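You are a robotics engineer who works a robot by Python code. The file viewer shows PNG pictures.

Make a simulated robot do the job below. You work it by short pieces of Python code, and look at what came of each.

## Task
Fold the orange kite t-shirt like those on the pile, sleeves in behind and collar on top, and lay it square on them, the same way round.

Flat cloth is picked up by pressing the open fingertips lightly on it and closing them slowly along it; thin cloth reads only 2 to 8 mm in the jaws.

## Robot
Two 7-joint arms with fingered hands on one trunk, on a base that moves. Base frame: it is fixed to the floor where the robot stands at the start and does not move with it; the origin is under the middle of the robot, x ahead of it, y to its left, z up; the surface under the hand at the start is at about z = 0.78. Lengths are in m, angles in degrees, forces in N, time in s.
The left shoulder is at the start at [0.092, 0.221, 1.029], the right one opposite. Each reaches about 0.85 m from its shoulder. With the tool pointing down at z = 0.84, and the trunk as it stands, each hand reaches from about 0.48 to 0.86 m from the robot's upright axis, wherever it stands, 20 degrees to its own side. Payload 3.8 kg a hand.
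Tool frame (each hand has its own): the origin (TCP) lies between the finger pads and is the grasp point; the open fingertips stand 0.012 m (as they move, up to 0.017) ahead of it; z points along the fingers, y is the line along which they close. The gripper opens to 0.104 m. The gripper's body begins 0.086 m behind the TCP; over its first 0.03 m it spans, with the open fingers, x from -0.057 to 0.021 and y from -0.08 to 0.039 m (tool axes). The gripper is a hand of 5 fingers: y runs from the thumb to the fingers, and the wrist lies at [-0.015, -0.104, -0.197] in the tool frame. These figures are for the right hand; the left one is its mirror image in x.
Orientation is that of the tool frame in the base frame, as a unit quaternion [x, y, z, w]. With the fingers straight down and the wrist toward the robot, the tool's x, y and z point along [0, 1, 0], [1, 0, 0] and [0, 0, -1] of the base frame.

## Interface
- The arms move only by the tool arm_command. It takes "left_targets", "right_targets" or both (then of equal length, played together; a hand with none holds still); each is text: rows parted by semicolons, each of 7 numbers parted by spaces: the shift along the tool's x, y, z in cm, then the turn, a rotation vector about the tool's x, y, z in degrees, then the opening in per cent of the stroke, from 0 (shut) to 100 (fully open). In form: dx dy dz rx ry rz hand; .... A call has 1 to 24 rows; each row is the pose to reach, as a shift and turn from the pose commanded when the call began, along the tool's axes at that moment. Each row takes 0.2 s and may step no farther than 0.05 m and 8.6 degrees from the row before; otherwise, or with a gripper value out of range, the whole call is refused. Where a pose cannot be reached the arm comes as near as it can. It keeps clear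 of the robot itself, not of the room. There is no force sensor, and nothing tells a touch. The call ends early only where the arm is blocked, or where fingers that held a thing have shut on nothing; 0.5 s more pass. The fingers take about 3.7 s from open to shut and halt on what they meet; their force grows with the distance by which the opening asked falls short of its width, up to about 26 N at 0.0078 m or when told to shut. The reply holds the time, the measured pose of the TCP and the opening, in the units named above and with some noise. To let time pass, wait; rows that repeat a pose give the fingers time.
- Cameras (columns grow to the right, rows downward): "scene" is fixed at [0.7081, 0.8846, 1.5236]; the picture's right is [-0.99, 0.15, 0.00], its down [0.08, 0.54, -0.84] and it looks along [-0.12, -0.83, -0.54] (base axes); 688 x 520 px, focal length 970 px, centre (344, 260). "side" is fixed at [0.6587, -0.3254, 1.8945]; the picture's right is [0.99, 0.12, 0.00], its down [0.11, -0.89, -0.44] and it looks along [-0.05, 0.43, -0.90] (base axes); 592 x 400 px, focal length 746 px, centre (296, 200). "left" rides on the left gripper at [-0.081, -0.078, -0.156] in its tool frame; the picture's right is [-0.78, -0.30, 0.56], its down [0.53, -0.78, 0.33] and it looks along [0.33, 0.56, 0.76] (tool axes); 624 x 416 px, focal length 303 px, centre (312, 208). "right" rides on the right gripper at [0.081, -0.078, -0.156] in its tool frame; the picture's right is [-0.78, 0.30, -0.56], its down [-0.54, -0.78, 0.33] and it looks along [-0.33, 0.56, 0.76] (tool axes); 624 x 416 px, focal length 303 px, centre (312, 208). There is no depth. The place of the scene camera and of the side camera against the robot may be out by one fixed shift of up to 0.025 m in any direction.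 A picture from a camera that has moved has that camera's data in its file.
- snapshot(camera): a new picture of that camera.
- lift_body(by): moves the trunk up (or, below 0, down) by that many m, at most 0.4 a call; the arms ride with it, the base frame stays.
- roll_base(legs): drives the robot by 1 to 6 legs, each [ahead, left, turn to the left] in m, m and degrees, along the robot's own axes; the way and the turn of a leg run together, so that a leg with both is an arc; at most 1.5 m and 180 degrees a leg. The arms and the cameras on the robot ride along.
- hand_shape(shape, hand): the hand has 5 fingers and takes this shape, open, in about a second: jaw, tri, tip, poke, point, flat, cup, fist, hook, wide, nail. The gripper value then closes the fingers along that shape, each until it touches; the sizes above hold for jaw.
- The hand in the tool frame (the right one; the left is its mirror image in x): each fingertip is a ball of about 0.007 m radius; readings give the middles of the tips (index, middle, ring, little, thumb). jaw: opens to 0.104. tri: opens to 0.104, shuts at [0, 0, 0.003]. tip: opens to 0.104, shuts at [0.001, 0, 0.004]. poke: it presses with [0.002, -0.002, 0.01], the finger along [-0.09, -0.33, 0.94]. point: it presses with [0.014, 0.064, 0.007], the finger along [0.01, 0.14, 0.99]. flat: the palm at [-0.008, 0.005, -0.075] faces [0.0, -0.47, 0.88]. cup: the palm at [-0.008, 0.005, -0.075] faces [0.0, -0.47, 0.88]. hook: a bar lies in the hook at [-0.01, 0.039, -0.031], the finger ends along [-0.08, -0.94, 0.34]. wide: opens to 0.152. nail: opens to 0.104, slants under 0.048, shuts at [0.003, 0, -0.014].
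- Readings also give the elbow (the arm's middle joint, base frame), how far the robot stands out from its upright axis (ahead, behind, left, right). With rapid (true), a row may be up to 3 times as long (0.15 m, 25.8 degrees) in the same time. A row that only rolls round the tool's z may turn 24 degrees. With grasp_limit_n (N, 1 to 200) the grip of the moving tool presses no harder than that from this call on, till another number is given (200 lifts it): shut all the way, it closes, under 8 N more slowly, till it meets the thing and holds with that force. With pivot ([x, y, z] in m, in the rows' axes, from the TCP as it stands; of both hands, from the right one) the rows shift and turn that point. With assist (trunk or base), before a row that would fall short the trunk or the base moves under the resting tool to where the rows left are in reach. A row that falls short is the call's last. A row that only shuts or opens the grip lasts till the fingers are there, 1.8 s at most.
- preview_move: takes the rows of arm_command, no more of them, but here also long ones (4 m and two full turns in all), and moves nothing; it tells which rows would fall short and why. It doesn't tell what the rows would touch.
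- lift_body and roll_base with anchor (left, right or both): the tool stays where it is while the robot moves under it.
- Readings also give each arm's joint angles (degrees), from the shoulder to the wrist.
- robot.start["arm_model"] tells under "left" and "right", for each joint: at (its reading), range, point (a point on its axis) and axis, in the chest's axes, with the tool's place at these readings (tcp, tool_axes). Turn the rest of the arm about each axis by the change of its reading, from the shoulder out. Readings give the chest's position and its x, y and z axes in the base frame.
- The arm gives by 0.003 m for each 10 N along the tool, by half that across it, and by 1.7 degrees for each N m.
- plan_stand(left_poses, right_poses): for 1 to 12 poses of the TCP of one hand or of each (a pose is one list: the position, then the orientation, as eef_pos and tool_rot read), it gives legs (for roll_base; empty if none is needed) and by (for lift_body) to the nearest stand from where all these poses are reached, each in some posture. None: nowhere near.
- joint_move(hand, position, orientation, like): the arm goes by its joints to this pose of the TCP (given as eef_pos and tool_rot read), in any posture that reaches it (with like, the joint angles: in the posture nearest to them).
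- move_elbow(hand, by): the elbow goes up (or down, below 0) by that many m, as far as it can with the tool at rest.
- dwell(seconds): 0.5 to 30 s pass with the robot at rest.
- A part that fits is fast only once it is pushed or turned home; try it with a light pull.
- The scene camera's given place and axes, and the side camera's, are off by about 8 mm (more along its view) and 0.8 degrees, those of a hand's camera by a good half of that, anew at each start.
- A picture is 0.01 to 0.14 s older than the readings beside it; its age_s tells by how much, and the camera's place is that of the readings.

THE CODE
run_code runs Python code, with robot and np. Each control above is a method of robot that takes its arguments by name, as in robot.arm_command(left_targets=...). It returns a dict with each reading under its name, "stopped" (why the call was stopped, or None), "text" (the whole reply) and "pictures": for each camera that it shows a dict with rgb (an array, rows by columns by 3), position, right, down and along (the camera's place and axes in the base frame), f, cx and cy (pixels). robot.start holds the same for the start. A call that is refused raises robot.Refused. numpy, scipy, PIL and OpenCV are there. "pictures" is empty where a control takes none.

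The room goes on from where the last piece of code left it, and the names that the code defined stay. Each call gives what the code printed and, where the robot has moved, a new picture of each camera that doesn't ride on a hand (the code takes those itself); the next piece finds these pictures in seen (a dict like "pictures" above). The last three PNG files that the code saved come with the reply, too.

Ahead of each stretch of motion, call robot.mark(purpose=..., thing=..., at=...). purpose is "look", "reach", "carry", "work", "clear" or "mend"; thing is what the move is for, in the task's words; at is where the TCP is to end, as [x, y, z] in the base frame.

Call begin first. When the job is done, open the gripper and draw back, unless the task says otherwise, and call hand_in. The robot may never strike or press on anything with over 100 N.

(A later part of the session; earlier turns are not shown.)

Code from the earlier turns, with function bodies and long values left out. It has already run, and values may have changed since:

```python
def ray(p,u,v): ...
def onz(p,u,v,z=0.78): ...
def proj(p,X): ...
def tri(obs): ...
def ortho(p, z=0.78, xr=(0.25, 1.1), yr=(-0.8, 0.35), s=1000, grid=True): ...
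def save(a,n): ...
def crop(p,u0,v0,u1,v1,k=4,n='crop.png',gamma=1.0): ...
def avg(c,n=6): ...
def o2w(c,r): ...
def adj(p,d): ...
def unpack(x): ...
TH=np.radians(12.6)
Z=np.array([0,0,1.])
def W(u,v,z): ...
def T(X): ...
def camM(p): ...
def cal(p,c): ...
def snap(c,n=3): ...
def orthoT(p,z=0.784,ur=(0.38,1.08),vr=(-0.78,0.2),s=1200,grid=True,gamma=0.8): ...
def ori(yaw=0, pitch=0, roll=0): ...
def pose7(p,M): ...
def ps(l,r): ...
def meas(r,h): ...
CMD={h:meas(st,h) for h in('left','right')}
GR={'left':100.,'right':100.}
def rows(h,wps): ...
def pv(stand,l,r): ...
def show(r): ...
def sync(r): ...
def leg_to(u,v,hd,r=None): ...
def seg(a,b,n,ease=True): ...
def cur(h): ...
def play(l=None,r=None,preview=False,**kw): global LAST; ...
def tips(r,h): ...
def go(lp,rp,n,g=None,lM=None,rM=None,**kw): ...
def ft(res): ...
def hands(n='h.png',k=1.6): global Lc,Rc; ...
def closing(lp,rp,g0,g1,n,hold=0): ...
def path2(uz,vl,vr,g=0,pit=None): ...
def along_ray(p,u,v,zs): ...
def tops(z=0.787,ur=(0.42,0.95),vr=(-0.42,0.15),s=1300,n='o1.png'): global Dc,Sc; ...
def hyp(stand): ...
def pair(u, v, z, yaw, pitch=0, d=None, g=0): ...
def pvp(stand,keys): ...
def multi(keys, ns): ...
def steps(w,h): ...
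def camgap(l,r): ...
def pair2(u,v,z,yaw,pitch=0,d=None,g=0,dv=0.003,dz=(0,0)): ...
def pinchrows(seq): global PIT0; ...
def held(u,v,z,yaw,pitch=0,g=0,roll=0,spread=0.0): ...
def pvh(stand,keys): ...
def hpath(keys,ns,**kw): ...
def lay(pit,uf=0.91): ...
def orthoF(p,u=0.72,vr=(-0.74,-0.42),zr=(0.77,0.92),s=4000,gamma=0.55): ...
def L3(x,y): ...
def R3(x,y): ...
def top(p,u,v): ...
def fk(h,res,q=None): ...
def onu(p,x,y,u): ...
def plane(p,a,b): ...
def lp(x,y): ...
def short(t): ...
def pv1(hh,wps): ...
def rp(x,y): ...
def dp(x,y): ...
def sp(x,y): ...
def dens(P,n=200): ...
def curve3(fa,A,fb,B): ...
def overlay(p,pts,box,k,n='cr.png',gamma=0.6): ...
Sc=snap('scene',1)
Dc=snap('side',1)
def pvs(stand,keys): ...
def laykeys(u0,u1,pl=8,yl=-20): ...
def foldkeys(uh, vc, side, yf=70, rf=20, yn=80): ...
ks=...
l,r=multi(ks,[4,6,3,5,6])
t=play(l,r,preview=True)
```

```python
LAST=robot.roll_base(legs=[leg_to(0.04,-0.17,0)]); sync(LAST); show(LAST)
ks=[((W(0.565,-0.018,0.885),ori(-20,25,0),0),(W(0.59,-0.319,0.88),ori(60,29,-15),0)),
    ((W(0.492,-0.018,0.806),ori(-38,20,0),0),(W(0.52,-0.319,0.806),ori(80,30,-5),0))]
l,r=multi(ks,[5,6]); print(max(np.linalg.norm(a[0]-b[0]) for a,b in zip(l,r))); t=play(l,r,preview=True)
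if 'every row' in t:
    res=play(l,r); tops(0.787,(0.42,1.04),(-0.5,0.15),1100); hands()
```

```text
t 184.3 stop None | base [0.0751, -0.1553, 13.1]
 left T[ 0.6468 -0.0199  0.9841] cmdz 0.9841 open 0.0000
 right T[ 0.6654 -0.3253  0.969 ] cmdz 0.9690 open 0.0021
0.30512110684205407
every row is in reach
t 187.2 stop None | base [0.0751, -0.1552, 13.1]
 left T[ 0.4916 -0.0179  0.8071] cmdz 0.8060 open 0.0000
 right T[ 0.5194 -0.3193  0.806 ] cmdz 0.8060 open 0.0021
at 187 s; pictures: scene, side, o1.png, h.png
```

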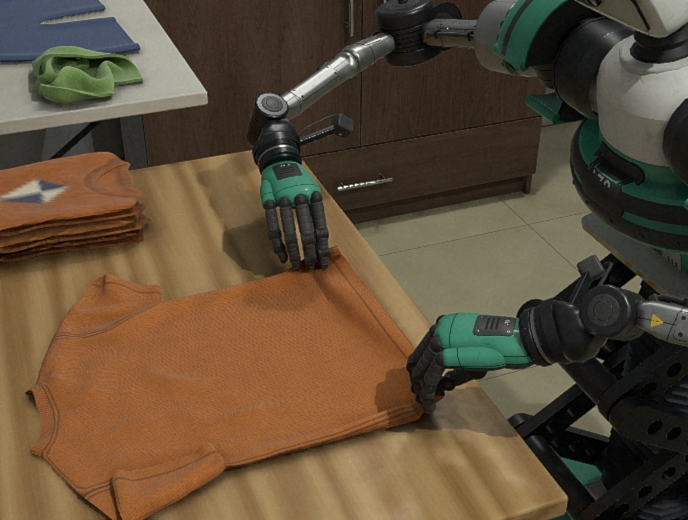

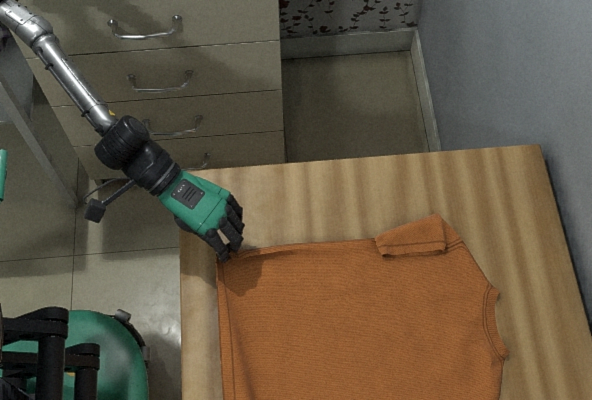

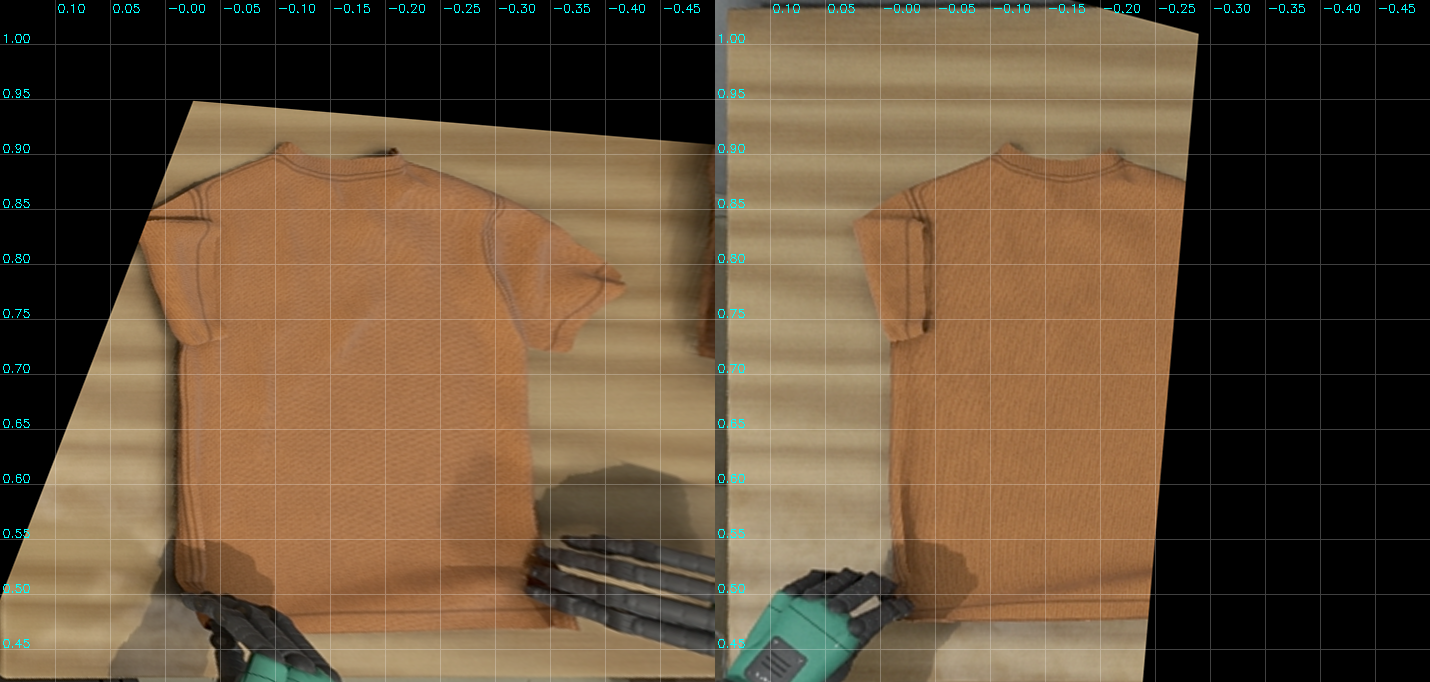

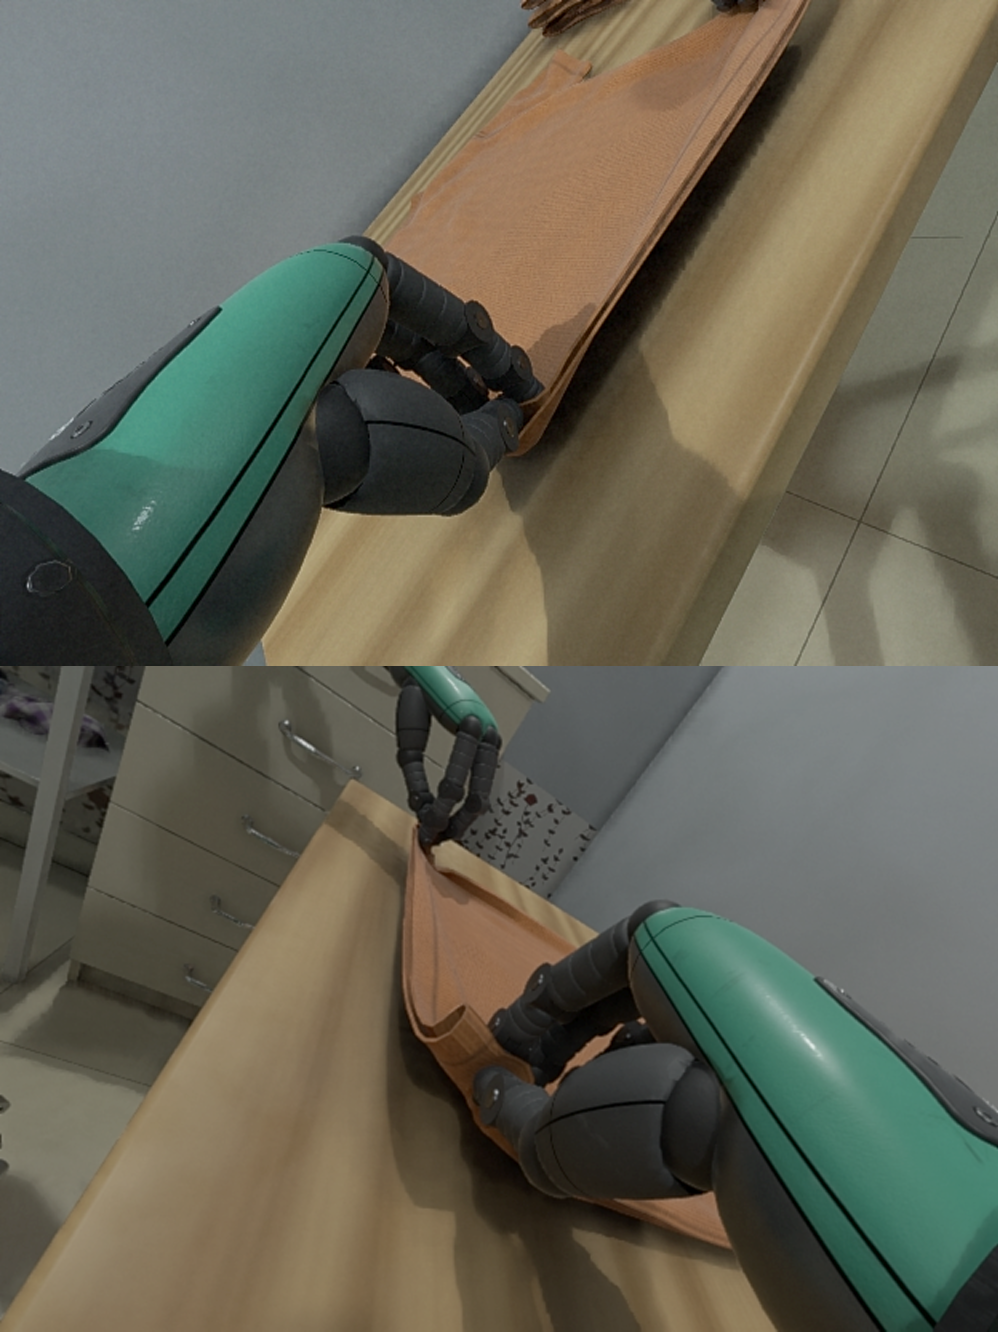

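```python
def xkeys(yl,pl=3,rl=0):
    R0=cur('right')
    return [((W(0.62,-0.10,0.92),ori(-38,10,0),46),R0),
            ((W(0.762,-0.385,0.83),ori(yl,pl,rl),46),R0),
            ((W(0.762,-0.385,0.788),ori(yl,pl,rl),46),R0),
            ((W(0.762,-0.255,0.92),ori(yl,pl,rl),0),(W(0.515,-0.255,0.86),ori(85,20,0),0)),
            ((W(0.762,-0.12,0.815),ori(yl,pl,rl),0),(W(0.515,-0.195,0.81),ori(88,5,0),0))]
for st in [(0.045,-0.17,0),(0.08,-0.17,0),(0.11,-0.17,0),(0.09,-0.22,0),(0.09,-0.17,-10)]:
    pvs(st,xkeys(-38))
```

```text
(0.045, -0.17, 0) left hand would fall short: row 2, 3, 4 (row 2: joint 2 at its end (1 is at the shoulder); short by 0.026 m and 1.0 degrees; another posture of the arm reaches the last p
(0.08, -0.17, 0) every row is in reach
(0.11, -0.17, 0) every row is in reach
(0.09, -0.22, 0) every row is in reach
(0.09, -0.17, -10) every row is in reach
at 187 s; pictures: scene, side
```

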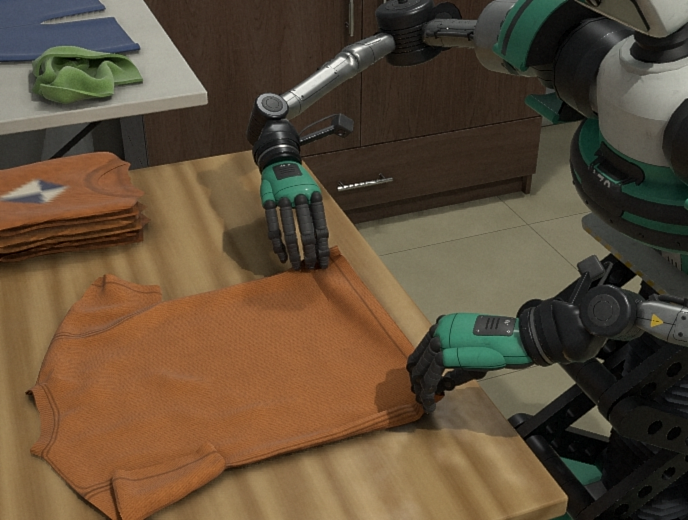

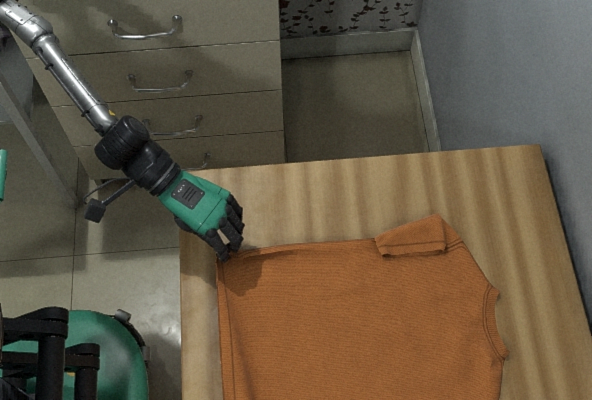

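```python
robot.mark(purpose='clear',thing='orange kite t-shirt (left hem corner)',at=[float(x) for x in W(0.58,-0.05,0.93)])
l,_=multi([((W(0.490,-0.014,0.810),ori(-38,20,0),14),cur('right')),((W(0.490,-0.008,0.83),ori(-38,20,0),28),cur('right')),((W(0.58,-0.05,0.93),ori(-42,12,0),46),cur('right'))],[4,3,6])
res=play(l,None)
b=T(np.r_[LAST['robot x, y, heading'][:2],0]); hd=LAST['robot x, y, heading'][2]-np.degrees(TH); print(b,hd)
for yl,pl in [(-50,3),(-60,3)]: pvs((b[0],b[1],hd),xkeys(yl,pl))
tops(0.787,(0.42,0.96),(-0.47,0.12),1300)
crop(Sc,10,240,230,520,5,'s.png',0.7); crop(Dc,340,180,540,400,5,'c2.png',0.7)
```

```text
t 189.5 stop None | base [0.0751, -0.1552, 13.1]
 left T[ 0.4908 -0.0093  0.8211] cmdz 0.9300 open 0.0287
 right T[ 0.5197 -0.3193  0.8063] cmdz 0.8060 open 0.0021
time: 189.5
left_eef_pos: [0.481, 0.098, 0.8211]
left_tool_rot: [0.832, 0.527, 0.094, 0.146]
left_opening: 0.0287
left_shape: jaw
left_fingertips: [[-0.0066, 0.022, 0.0037], [0.0113, 0.0212, 0.0042], [0.0271, 0.0223, 0.0005], [0.043, 0.0242, -0.0117], [0.0001, -0.0222, 0.0029]]
left_joint angles: [123.2, 91.7, -120.0, 144.0, 51.5, -29.2, 32.5]
left_elbow: [0.0719, 0.37, 1.0189]
left hand out of reach, approached as far as the arm can: row 7 (row 7: joint 4 at its end (1 is at the shoulder); short by 0.009 m and 0.0 degrees)
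right_eef_pos: [0.5768, -0.1983, 0.8063]
right_tool_rot: [-0.032, 0.965, 0.255, -0.048]
right_opening: 0.0021
right_shape: jaw
right_fingertips: [[0.0066, 0.0136, 0.004], [-0.011, 0.0051, 0.0026], [-0.0282, 0.0037, 0.0013], [-0.043, 0.0056, -0.0125], [0.0025, 0.003, -0.0014]]
right_joint angles: [71.1, 72.7, -66.4, 106.5, 143.6, -52.1, -76.2]
right_elbow: [0.368, -0.594, 0.9729]
left joints allow a turn about the tool's z of: [0.0, 0.0]
trunk travel left (down, up): [-0.122, 0.334]
robot x, y, heading: [0.0751, -0.1552, 13.1]
stands out: [0.55, 0.36, 0.58, 0.56]
chest position: [0.1269, -0.1438, 1.0398]
chest axes: [[0.9346, 0.2098, -0.2873], [-0.2191, 0.9757, 0.0], [0.2804, 0.063, 0.9578]]
[ 0.03943552 -0.16784484  0.        ] 0.5
(np.float64(0.03943551775685653), np.float64(-0.16784483888177396), np.float64(0.5)) every row is in reach
(np.float64(0.03943551775685653), np.float64(-0.16784483888177396), np.float64(0.5)) every row is in reach
at 190 s; pictures: scene, side, o1.png, s.png, c2.png
```

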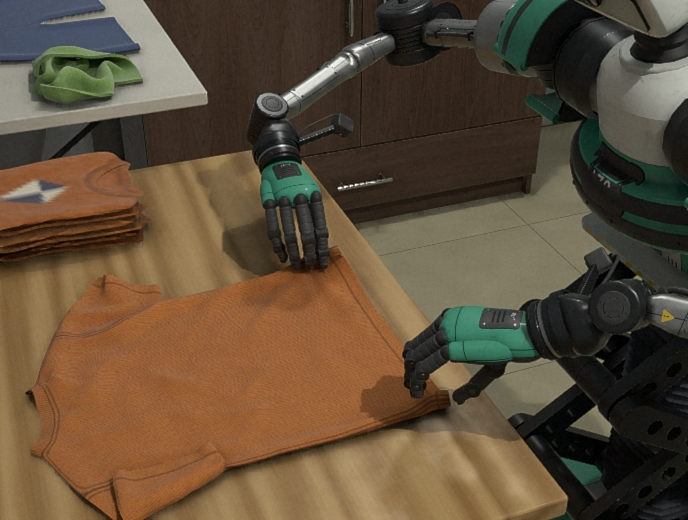

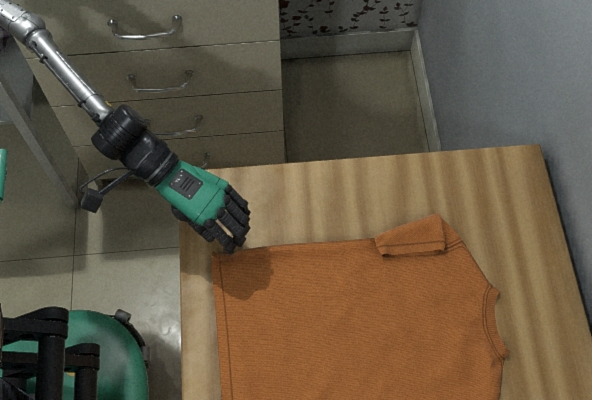

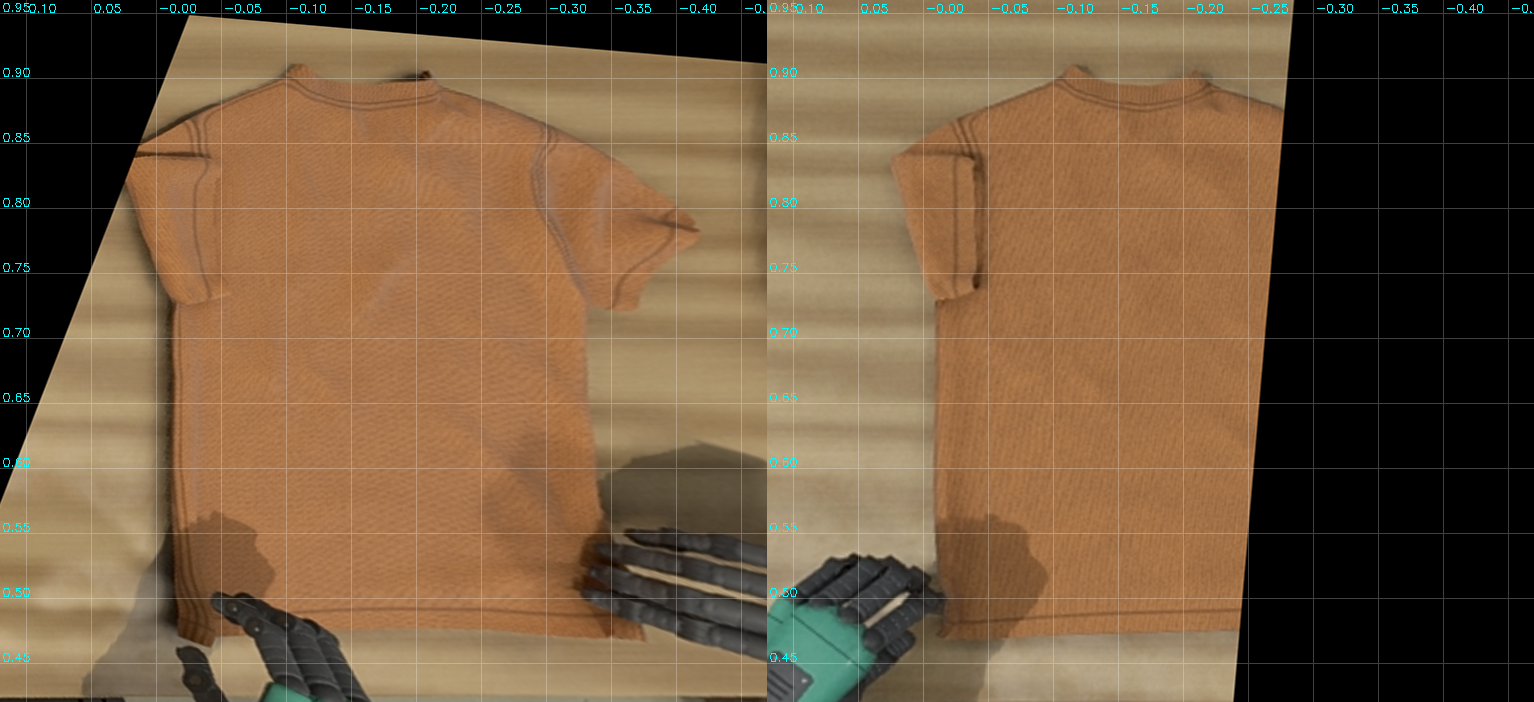

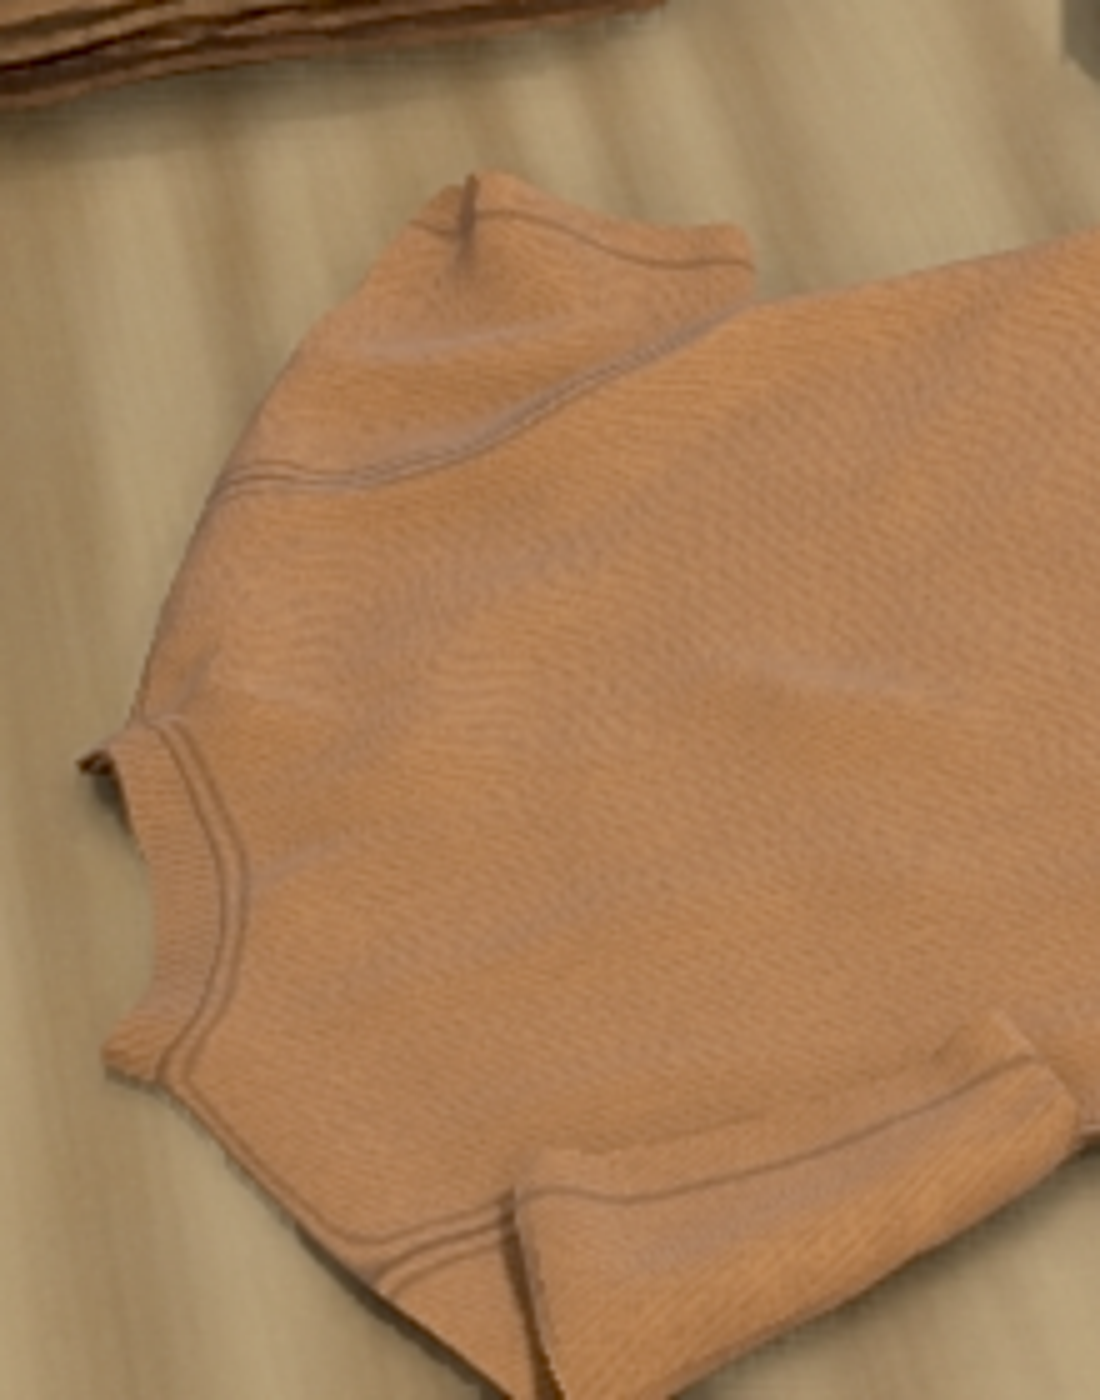

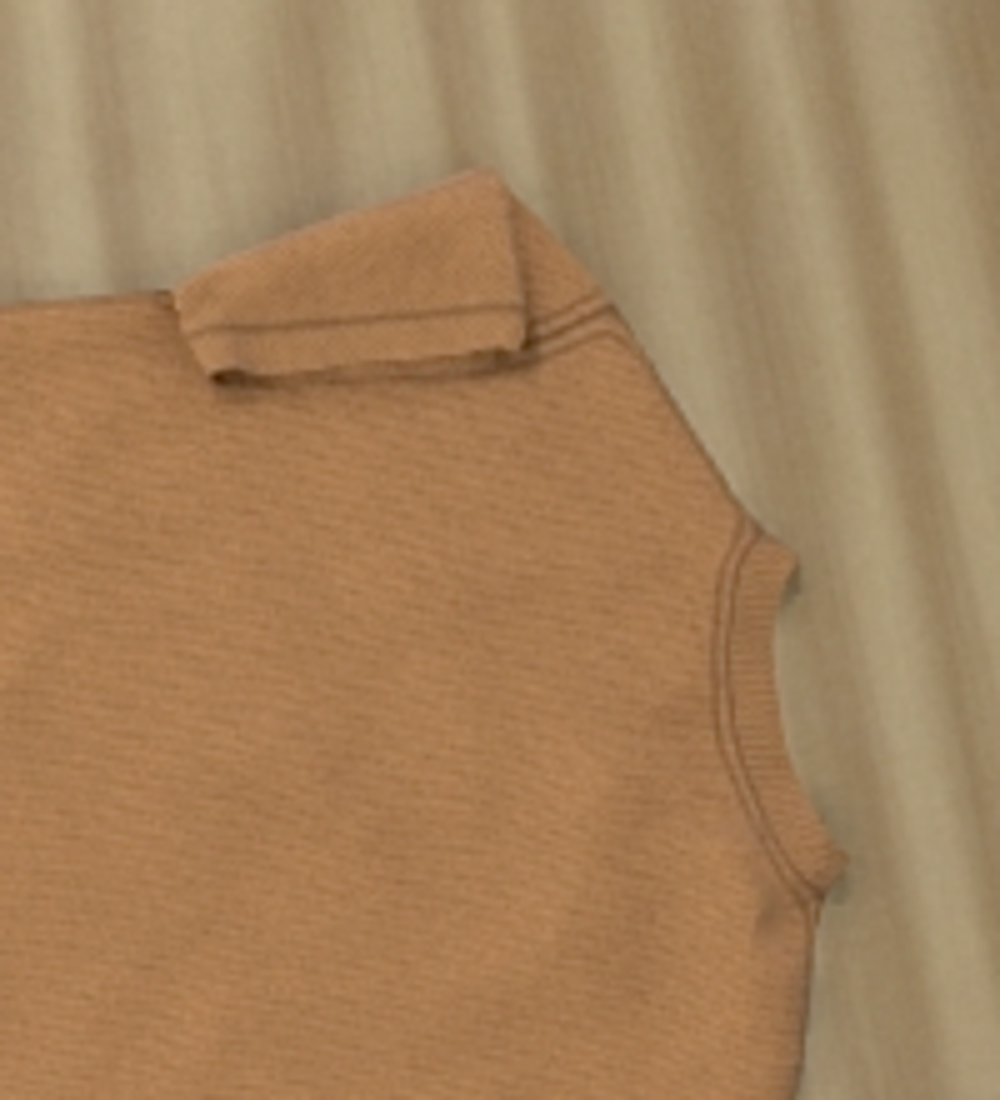

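```python
CMD['left']=meas(LAST,'left'); GR['left']=28
def tipsW(hh,res=None):
    res=res or LAST; p,M=meas(res,hh); return [p+M@np.array(t_) for t_ in res[hh+'_fingertips']]
pts=[(X,(0,255,0),0.007) for hh in ('left','right') for X in tipsW(hh)]
overlay(Sc,pts,(250,210,500,430),5,'s.png'); overlay(Dc,pts,(170,190,280,290),8,'c2.png')
```

```text
at 190 s; pictures: s.png, c2.png
```

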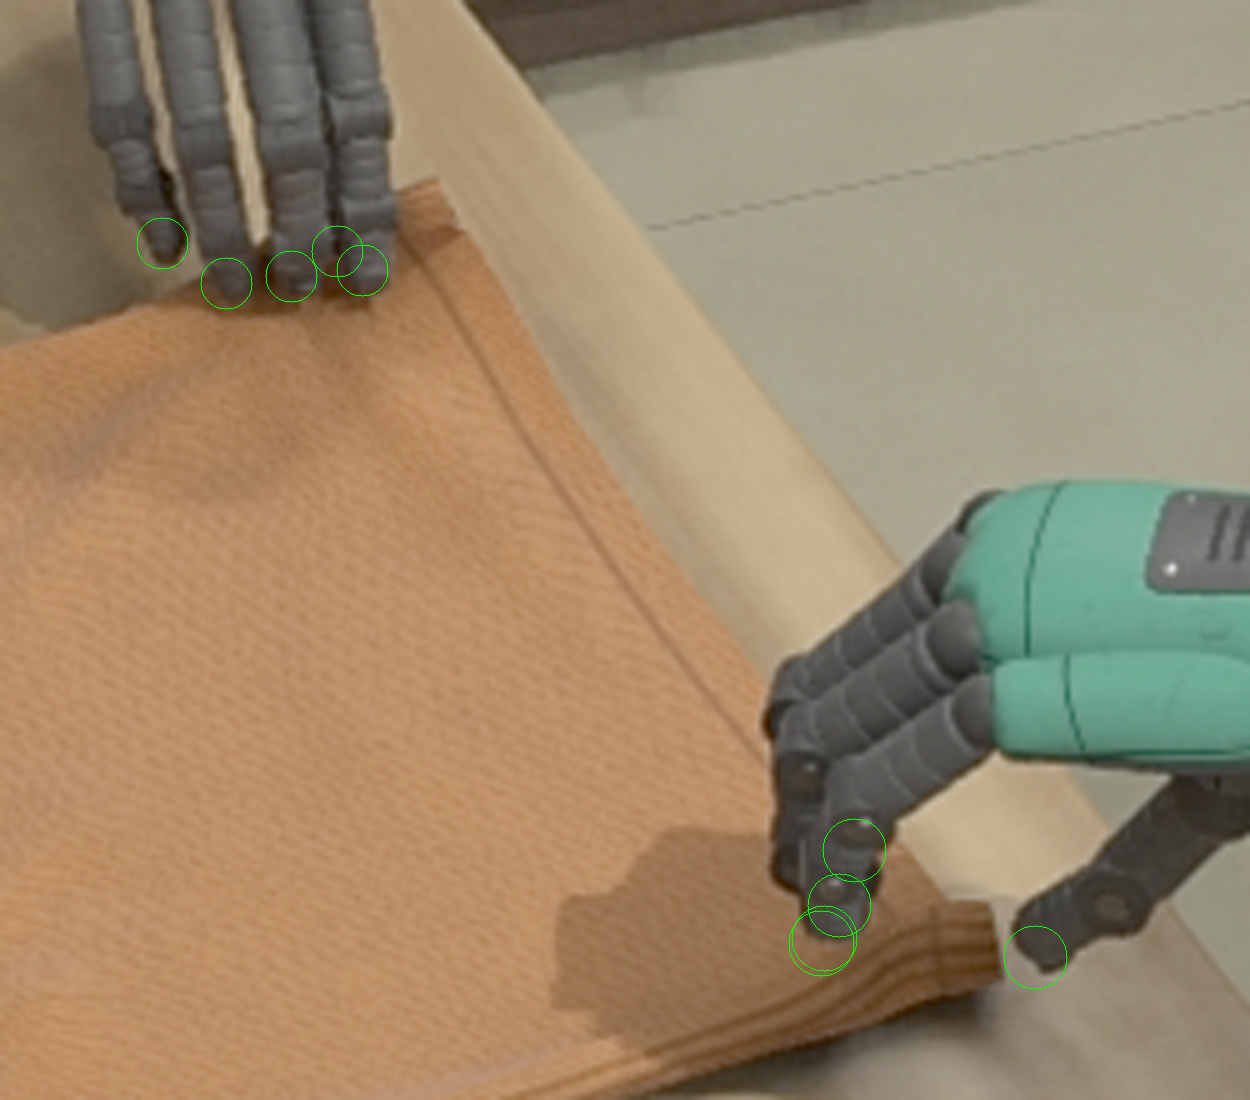

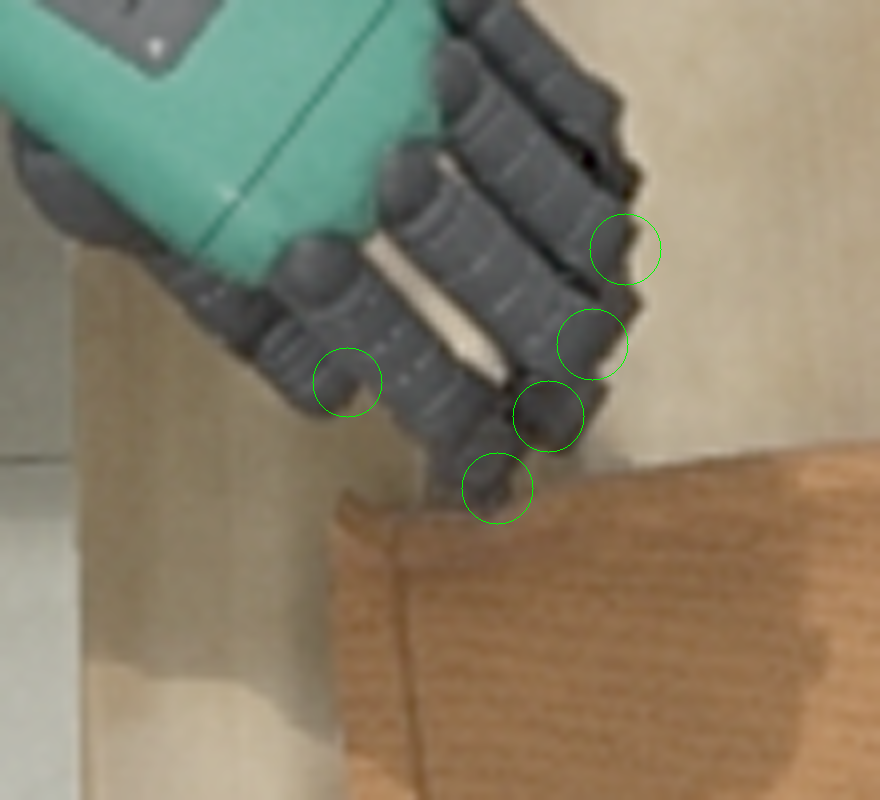

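```python
ML=ori(-52,3,0); PT=W(0.790,-0.391,0.788)
l,r=multi([((W(0.545,-0.03,0.87),ori(-42,14,0),32),cur('right')),((W(0.69,-0.22,0.90),ori(-50,8,0),36),cur('right')),((PT+0.045*Z,ML,36),cur('right'))],[3,8,8])
print(camgap(l,r)); t=play(l,None,preview=True)
print(pv1('left',l[::3]+[(PT,ML,36)]))
if 'every row' in t:
    robot.mark(purpose='reach',thing='orange kite t-shirt (right sleeve)',at=[float(x) for x in PT])
    res=play(l,None); ft(res); Lc=snap('left'); Sc=snap('scene')
    pts=[(PT+ML@np.array(t_),(0,255,0),0.007) for t_ in res['left_fingertips']]+[(X,(0,255,255),0.007) for X in tipsW('left')]
    overlay(Lc,pts,(230,130,520,400),4,'cl.png'); overlay(Sc,pts,(20,200,220,350),6,'s.png')
```

```text
0.2693242230030271
left hand would fall short: row 16, 17, 18, 19 (row 16: joint 2 at its end (1 is at the shoulder); short by 0.006 m and 0.0 degrees; no clear posture reaches the last pose from here; it does with the base 0.2 m ahead and 0.0 to the left; with assist the robot looks for a place from which the rows are in reach)
left hand would fall short: row 6, 7, 8 (row 6: the arm is stretched; short by 0.006 m and 0.0 degrees; no clear posture reaches the last pose from here; it does with the
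at 190 s; pictures: scene, side
```

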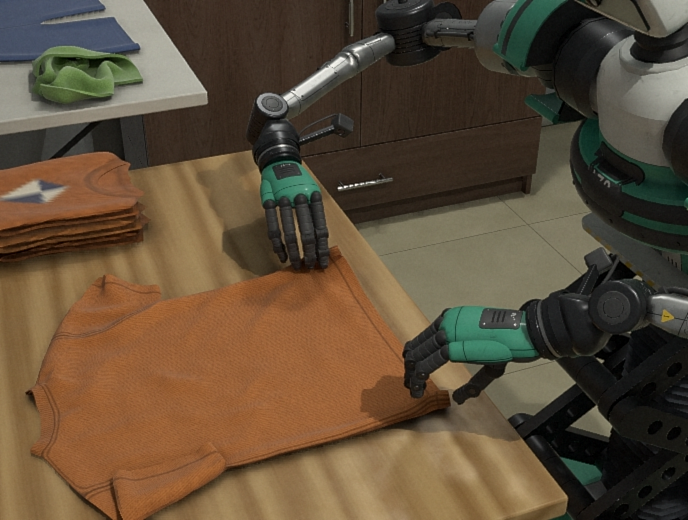

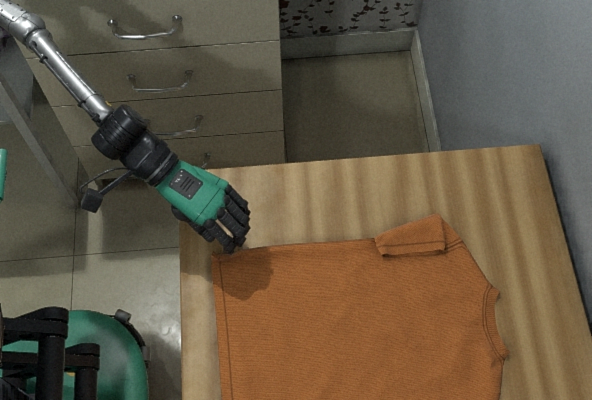

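```python
def xk2(yl):
    R0=cur('right'); M_=ori(yl,3,0)
    return [((W(0.69,-0.22,0.90),ori(-50,8,0),36),R0),((PT+0.045*Z,M_,36),R0),((PT,M_,36),R0),
            ((W(0.79,-0.255,0.93),M_,0),(W(0.515,-0.255,0.86),ori(85,20,0),0)),
            ((W(0.79,-0.11,0.815),M_,0),(W(0.515,-0.195,0.81),ori(88,5,0),0))]
for st in [(0.09,-0.17,0),(0.11,-0.17,0),(0.10,-0.2,0)]:
    pvs(st,xk2(-52)); pvs(st,foldkeys(0.475,-0.165,1))
```

```text
(0.09, -0.17, 0) left hand would fall short: row 2, 3, 4 (row 2: joint 2 at its end (1 is at the shoulder); short by 0.024 m and 1.0 degrees; another posture of the arm reaches the last p
(0.09, -0.17, 0) every row is in reach
(0.11, -0.17, 0) left hand would fall short: row 2, 3 (row 2: joint 2 at its end (1 is at the shoulder); short by 0.006 m and 0.0 degrees; another posture of the arm reaches the last pose
(0.11, -0.17, 0) every row is in reach
(0.1, -0.2, 0) every row is in reach
(0.1, -0.2, 0) every row is in reach
at 190 s; pictures: scene, side
```

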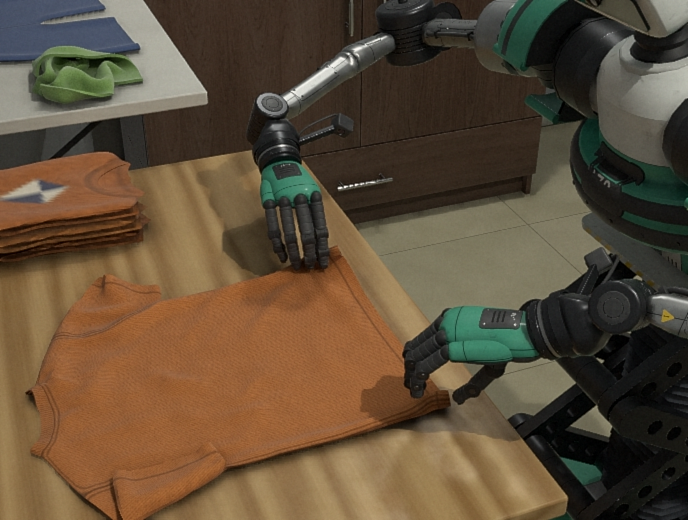

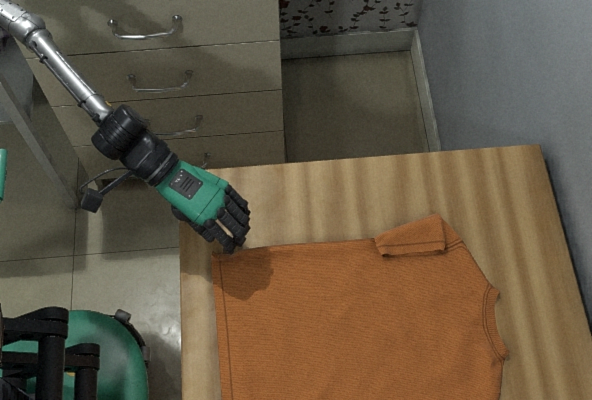

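```python
robot.mark(purpose='reach',thing='orange kite t-shirt (right sleeve)',at=[float(x) for x in PT])
l,r=multi([((W(0.535,-0.025,0.86),ori(-42,14,0),32),cur('right')),((W(0.60,-0.11,0.885),ori(-47,10,0),36),cur('right'))],[3,4])
res=play(l,None)
LAST=robot.roll_base(legs=[leg_to(0.11,-0.21,0)],anchor='right'); sync(LAST); show(LAST)
l,r=multi([((W(0.735,-0.29,0.875),ori(-50,6,0),36),cur('right')),((PT+0.045*Z,ML,36),cur('right'))],[6,6])
print(camgap(l,r)); t=play(l,None,preview=True)
if 'every row' in t:
    res=play(l,None); ft(res); Lc=snap('left'); Sc=snap('scene')
    pts=[(PT+ML@np.array(t_),(0,255,0),0.007) for t_ in res['left_fingertips']]+[(X,(0,255,255),0.007) for X in tipsW('left')]
    overlay(Lc,pts,(230,130,520,400),4,'cl.png'); overlay(Sc,pts,(20,200,220,350),6,'s.png')
```

```text
t 191.5 stop None | base [0.0751, -0.1552, 13.1]
 left T[ 0.5985 -0.1103  0.8851] cmdz 0.8850 open 0.0371
 right T[ 0.5193 -0.3188  0.8066] cmdz 0.8060 open 0.0021
t 193.9 stop None | base [0.148, -0.1806, 12.0]
 left T[ 0.6666 -0.1605  0.8849] cmdz 0.8849 open 0.0371
 right T[ 0.5165 -0.3206  0.8067] cmdz 0.8067 open 0.0021
0.2724083928589003
every row is in reach
t 196.9 stop None | base [0.148, -0.1806, 12.0]
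 left T[ 0.7907 -0.3909  0.8324] cmdz 0.8330 open 0.0371
 right T[ 0.5169 -0.3207  0.8065] cmdz 0.8067 open 0.0021
left [[-0.0064, 0.0266, 0.0038], [0.0115, 0.026, 0.005], [0.0276, 0.0263, 0.0007], [0.043, 0.0282, -0.0125], [-0.001, -0.0261, 0.0027]] tipz [0.8301 0.8288 0.8331 0.8464 0.8283]
right [[0.0066, 0.0136, 0.004], [-0.011, 0.0051, 0.0026], [-0.0282, 0.0037, 0.0013], [-0.043, 0.0056, -0.0125], [0.0025, 0.003, -0.0014]] tipz [0.8103 0.8059 0.8051 0.8168 0.8094]
at 197 s; pictures: scene, side, cl.png, s.png
```

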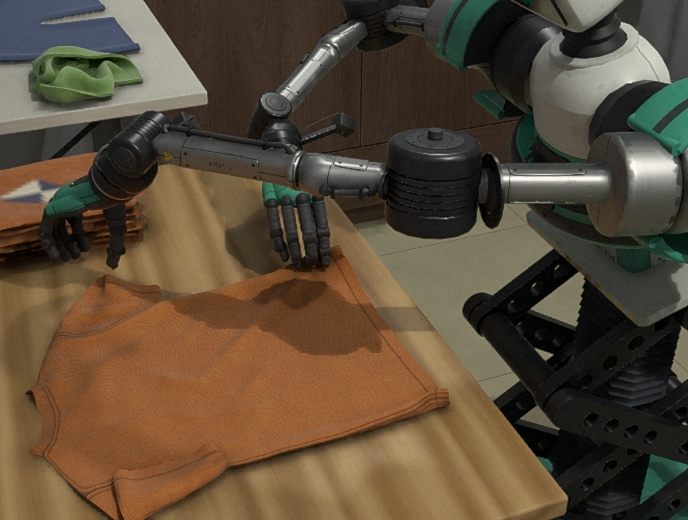

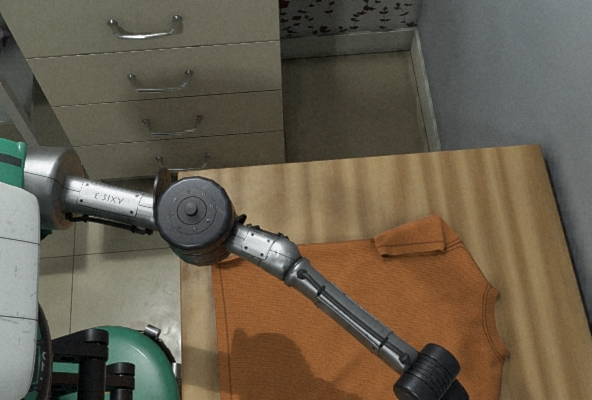

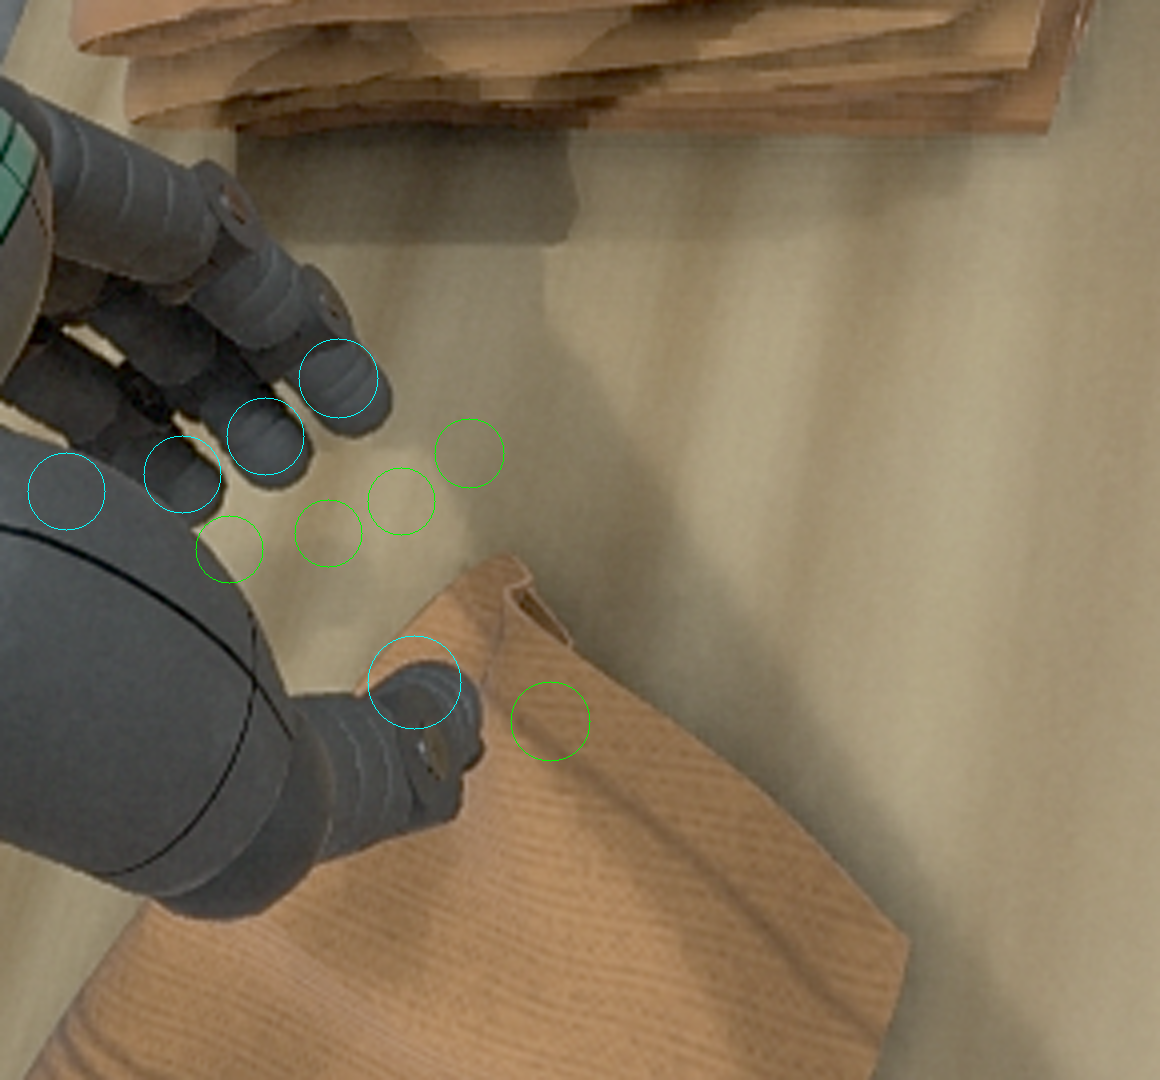

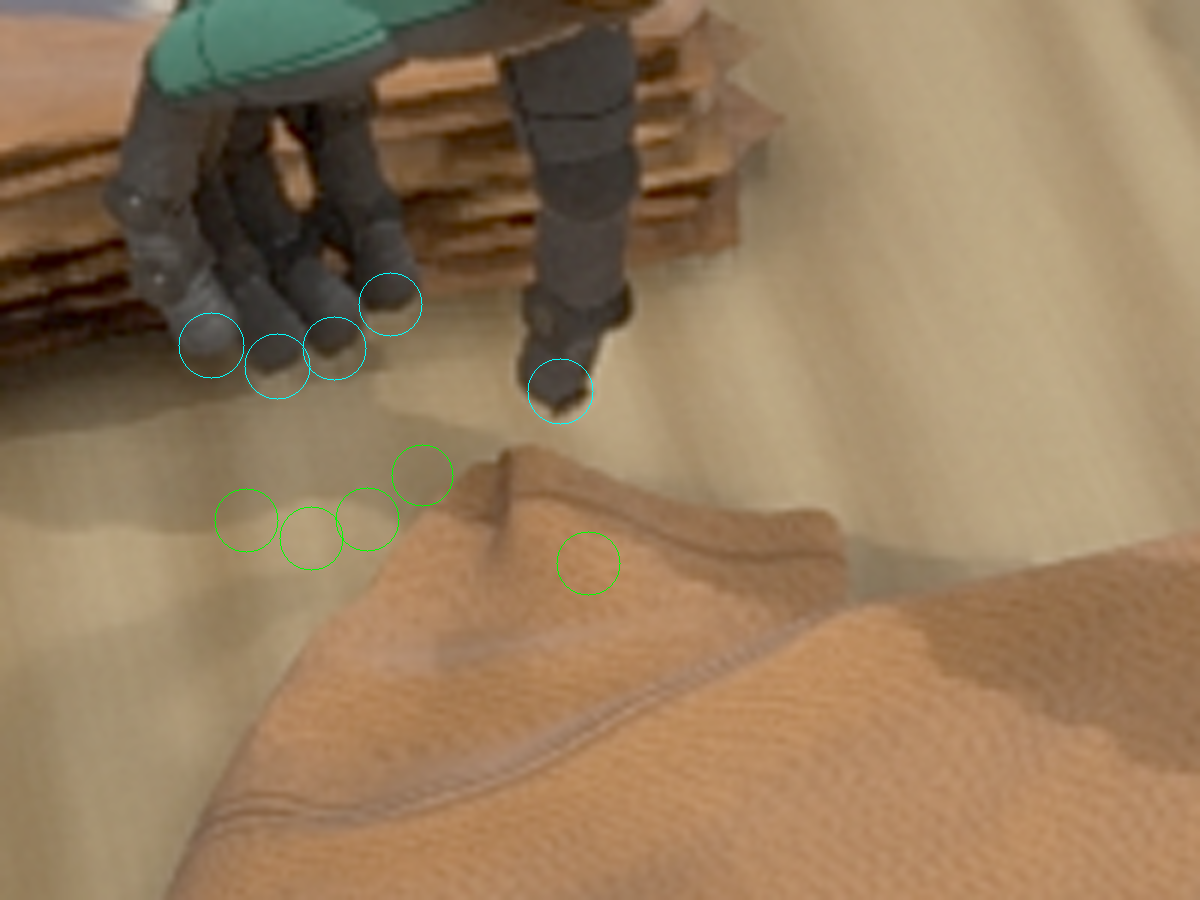

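```python
PT=W(0.794,-0.384,0.7882)
l,_=multi([((PT+0.012*Z,ML,36),cur('right')),((PT,ML,36),cur('right'))],[3,3])
res=play(l,None); ft(res)
Lc=snap('left'); crop(Lc,230,130,520,400,4,'cl.png',0.6)
```

```text
t 198.4 stop None | base [0.1481, -0.1806, 12.0]
 left T[ 0.7945 -0.3839  0.7906] cmdz 0.7882 open 0.0374
 right T[ 0.5165 -0.3208  0.8067] cmdz 0.8067 open 0.0021
left [[-0.0064, 0.0266, 0.0038], [0.0115, 0.026, 0.005], [0.0276, 0.0263, 0.0007], [0.043, 0.0282, -0.0125], [0.0006, -0.0248, 0.0028]] tipz [0.7882 0.787  0.7913 0.8046 0.7865]
right [[0.0066, 0.0136, 0.004], [-0.011, 0.0051, 0.0026], [-0.0282, 0.0037, 0.0013], [-0.043, 0.0056, -0.0125], [0.0025, 0.003, -0.0014]] tipz [0.8105 0.8062 0.8053 0.817  0.8096]
at 198 s; pictures: scene, side, cl.png
```

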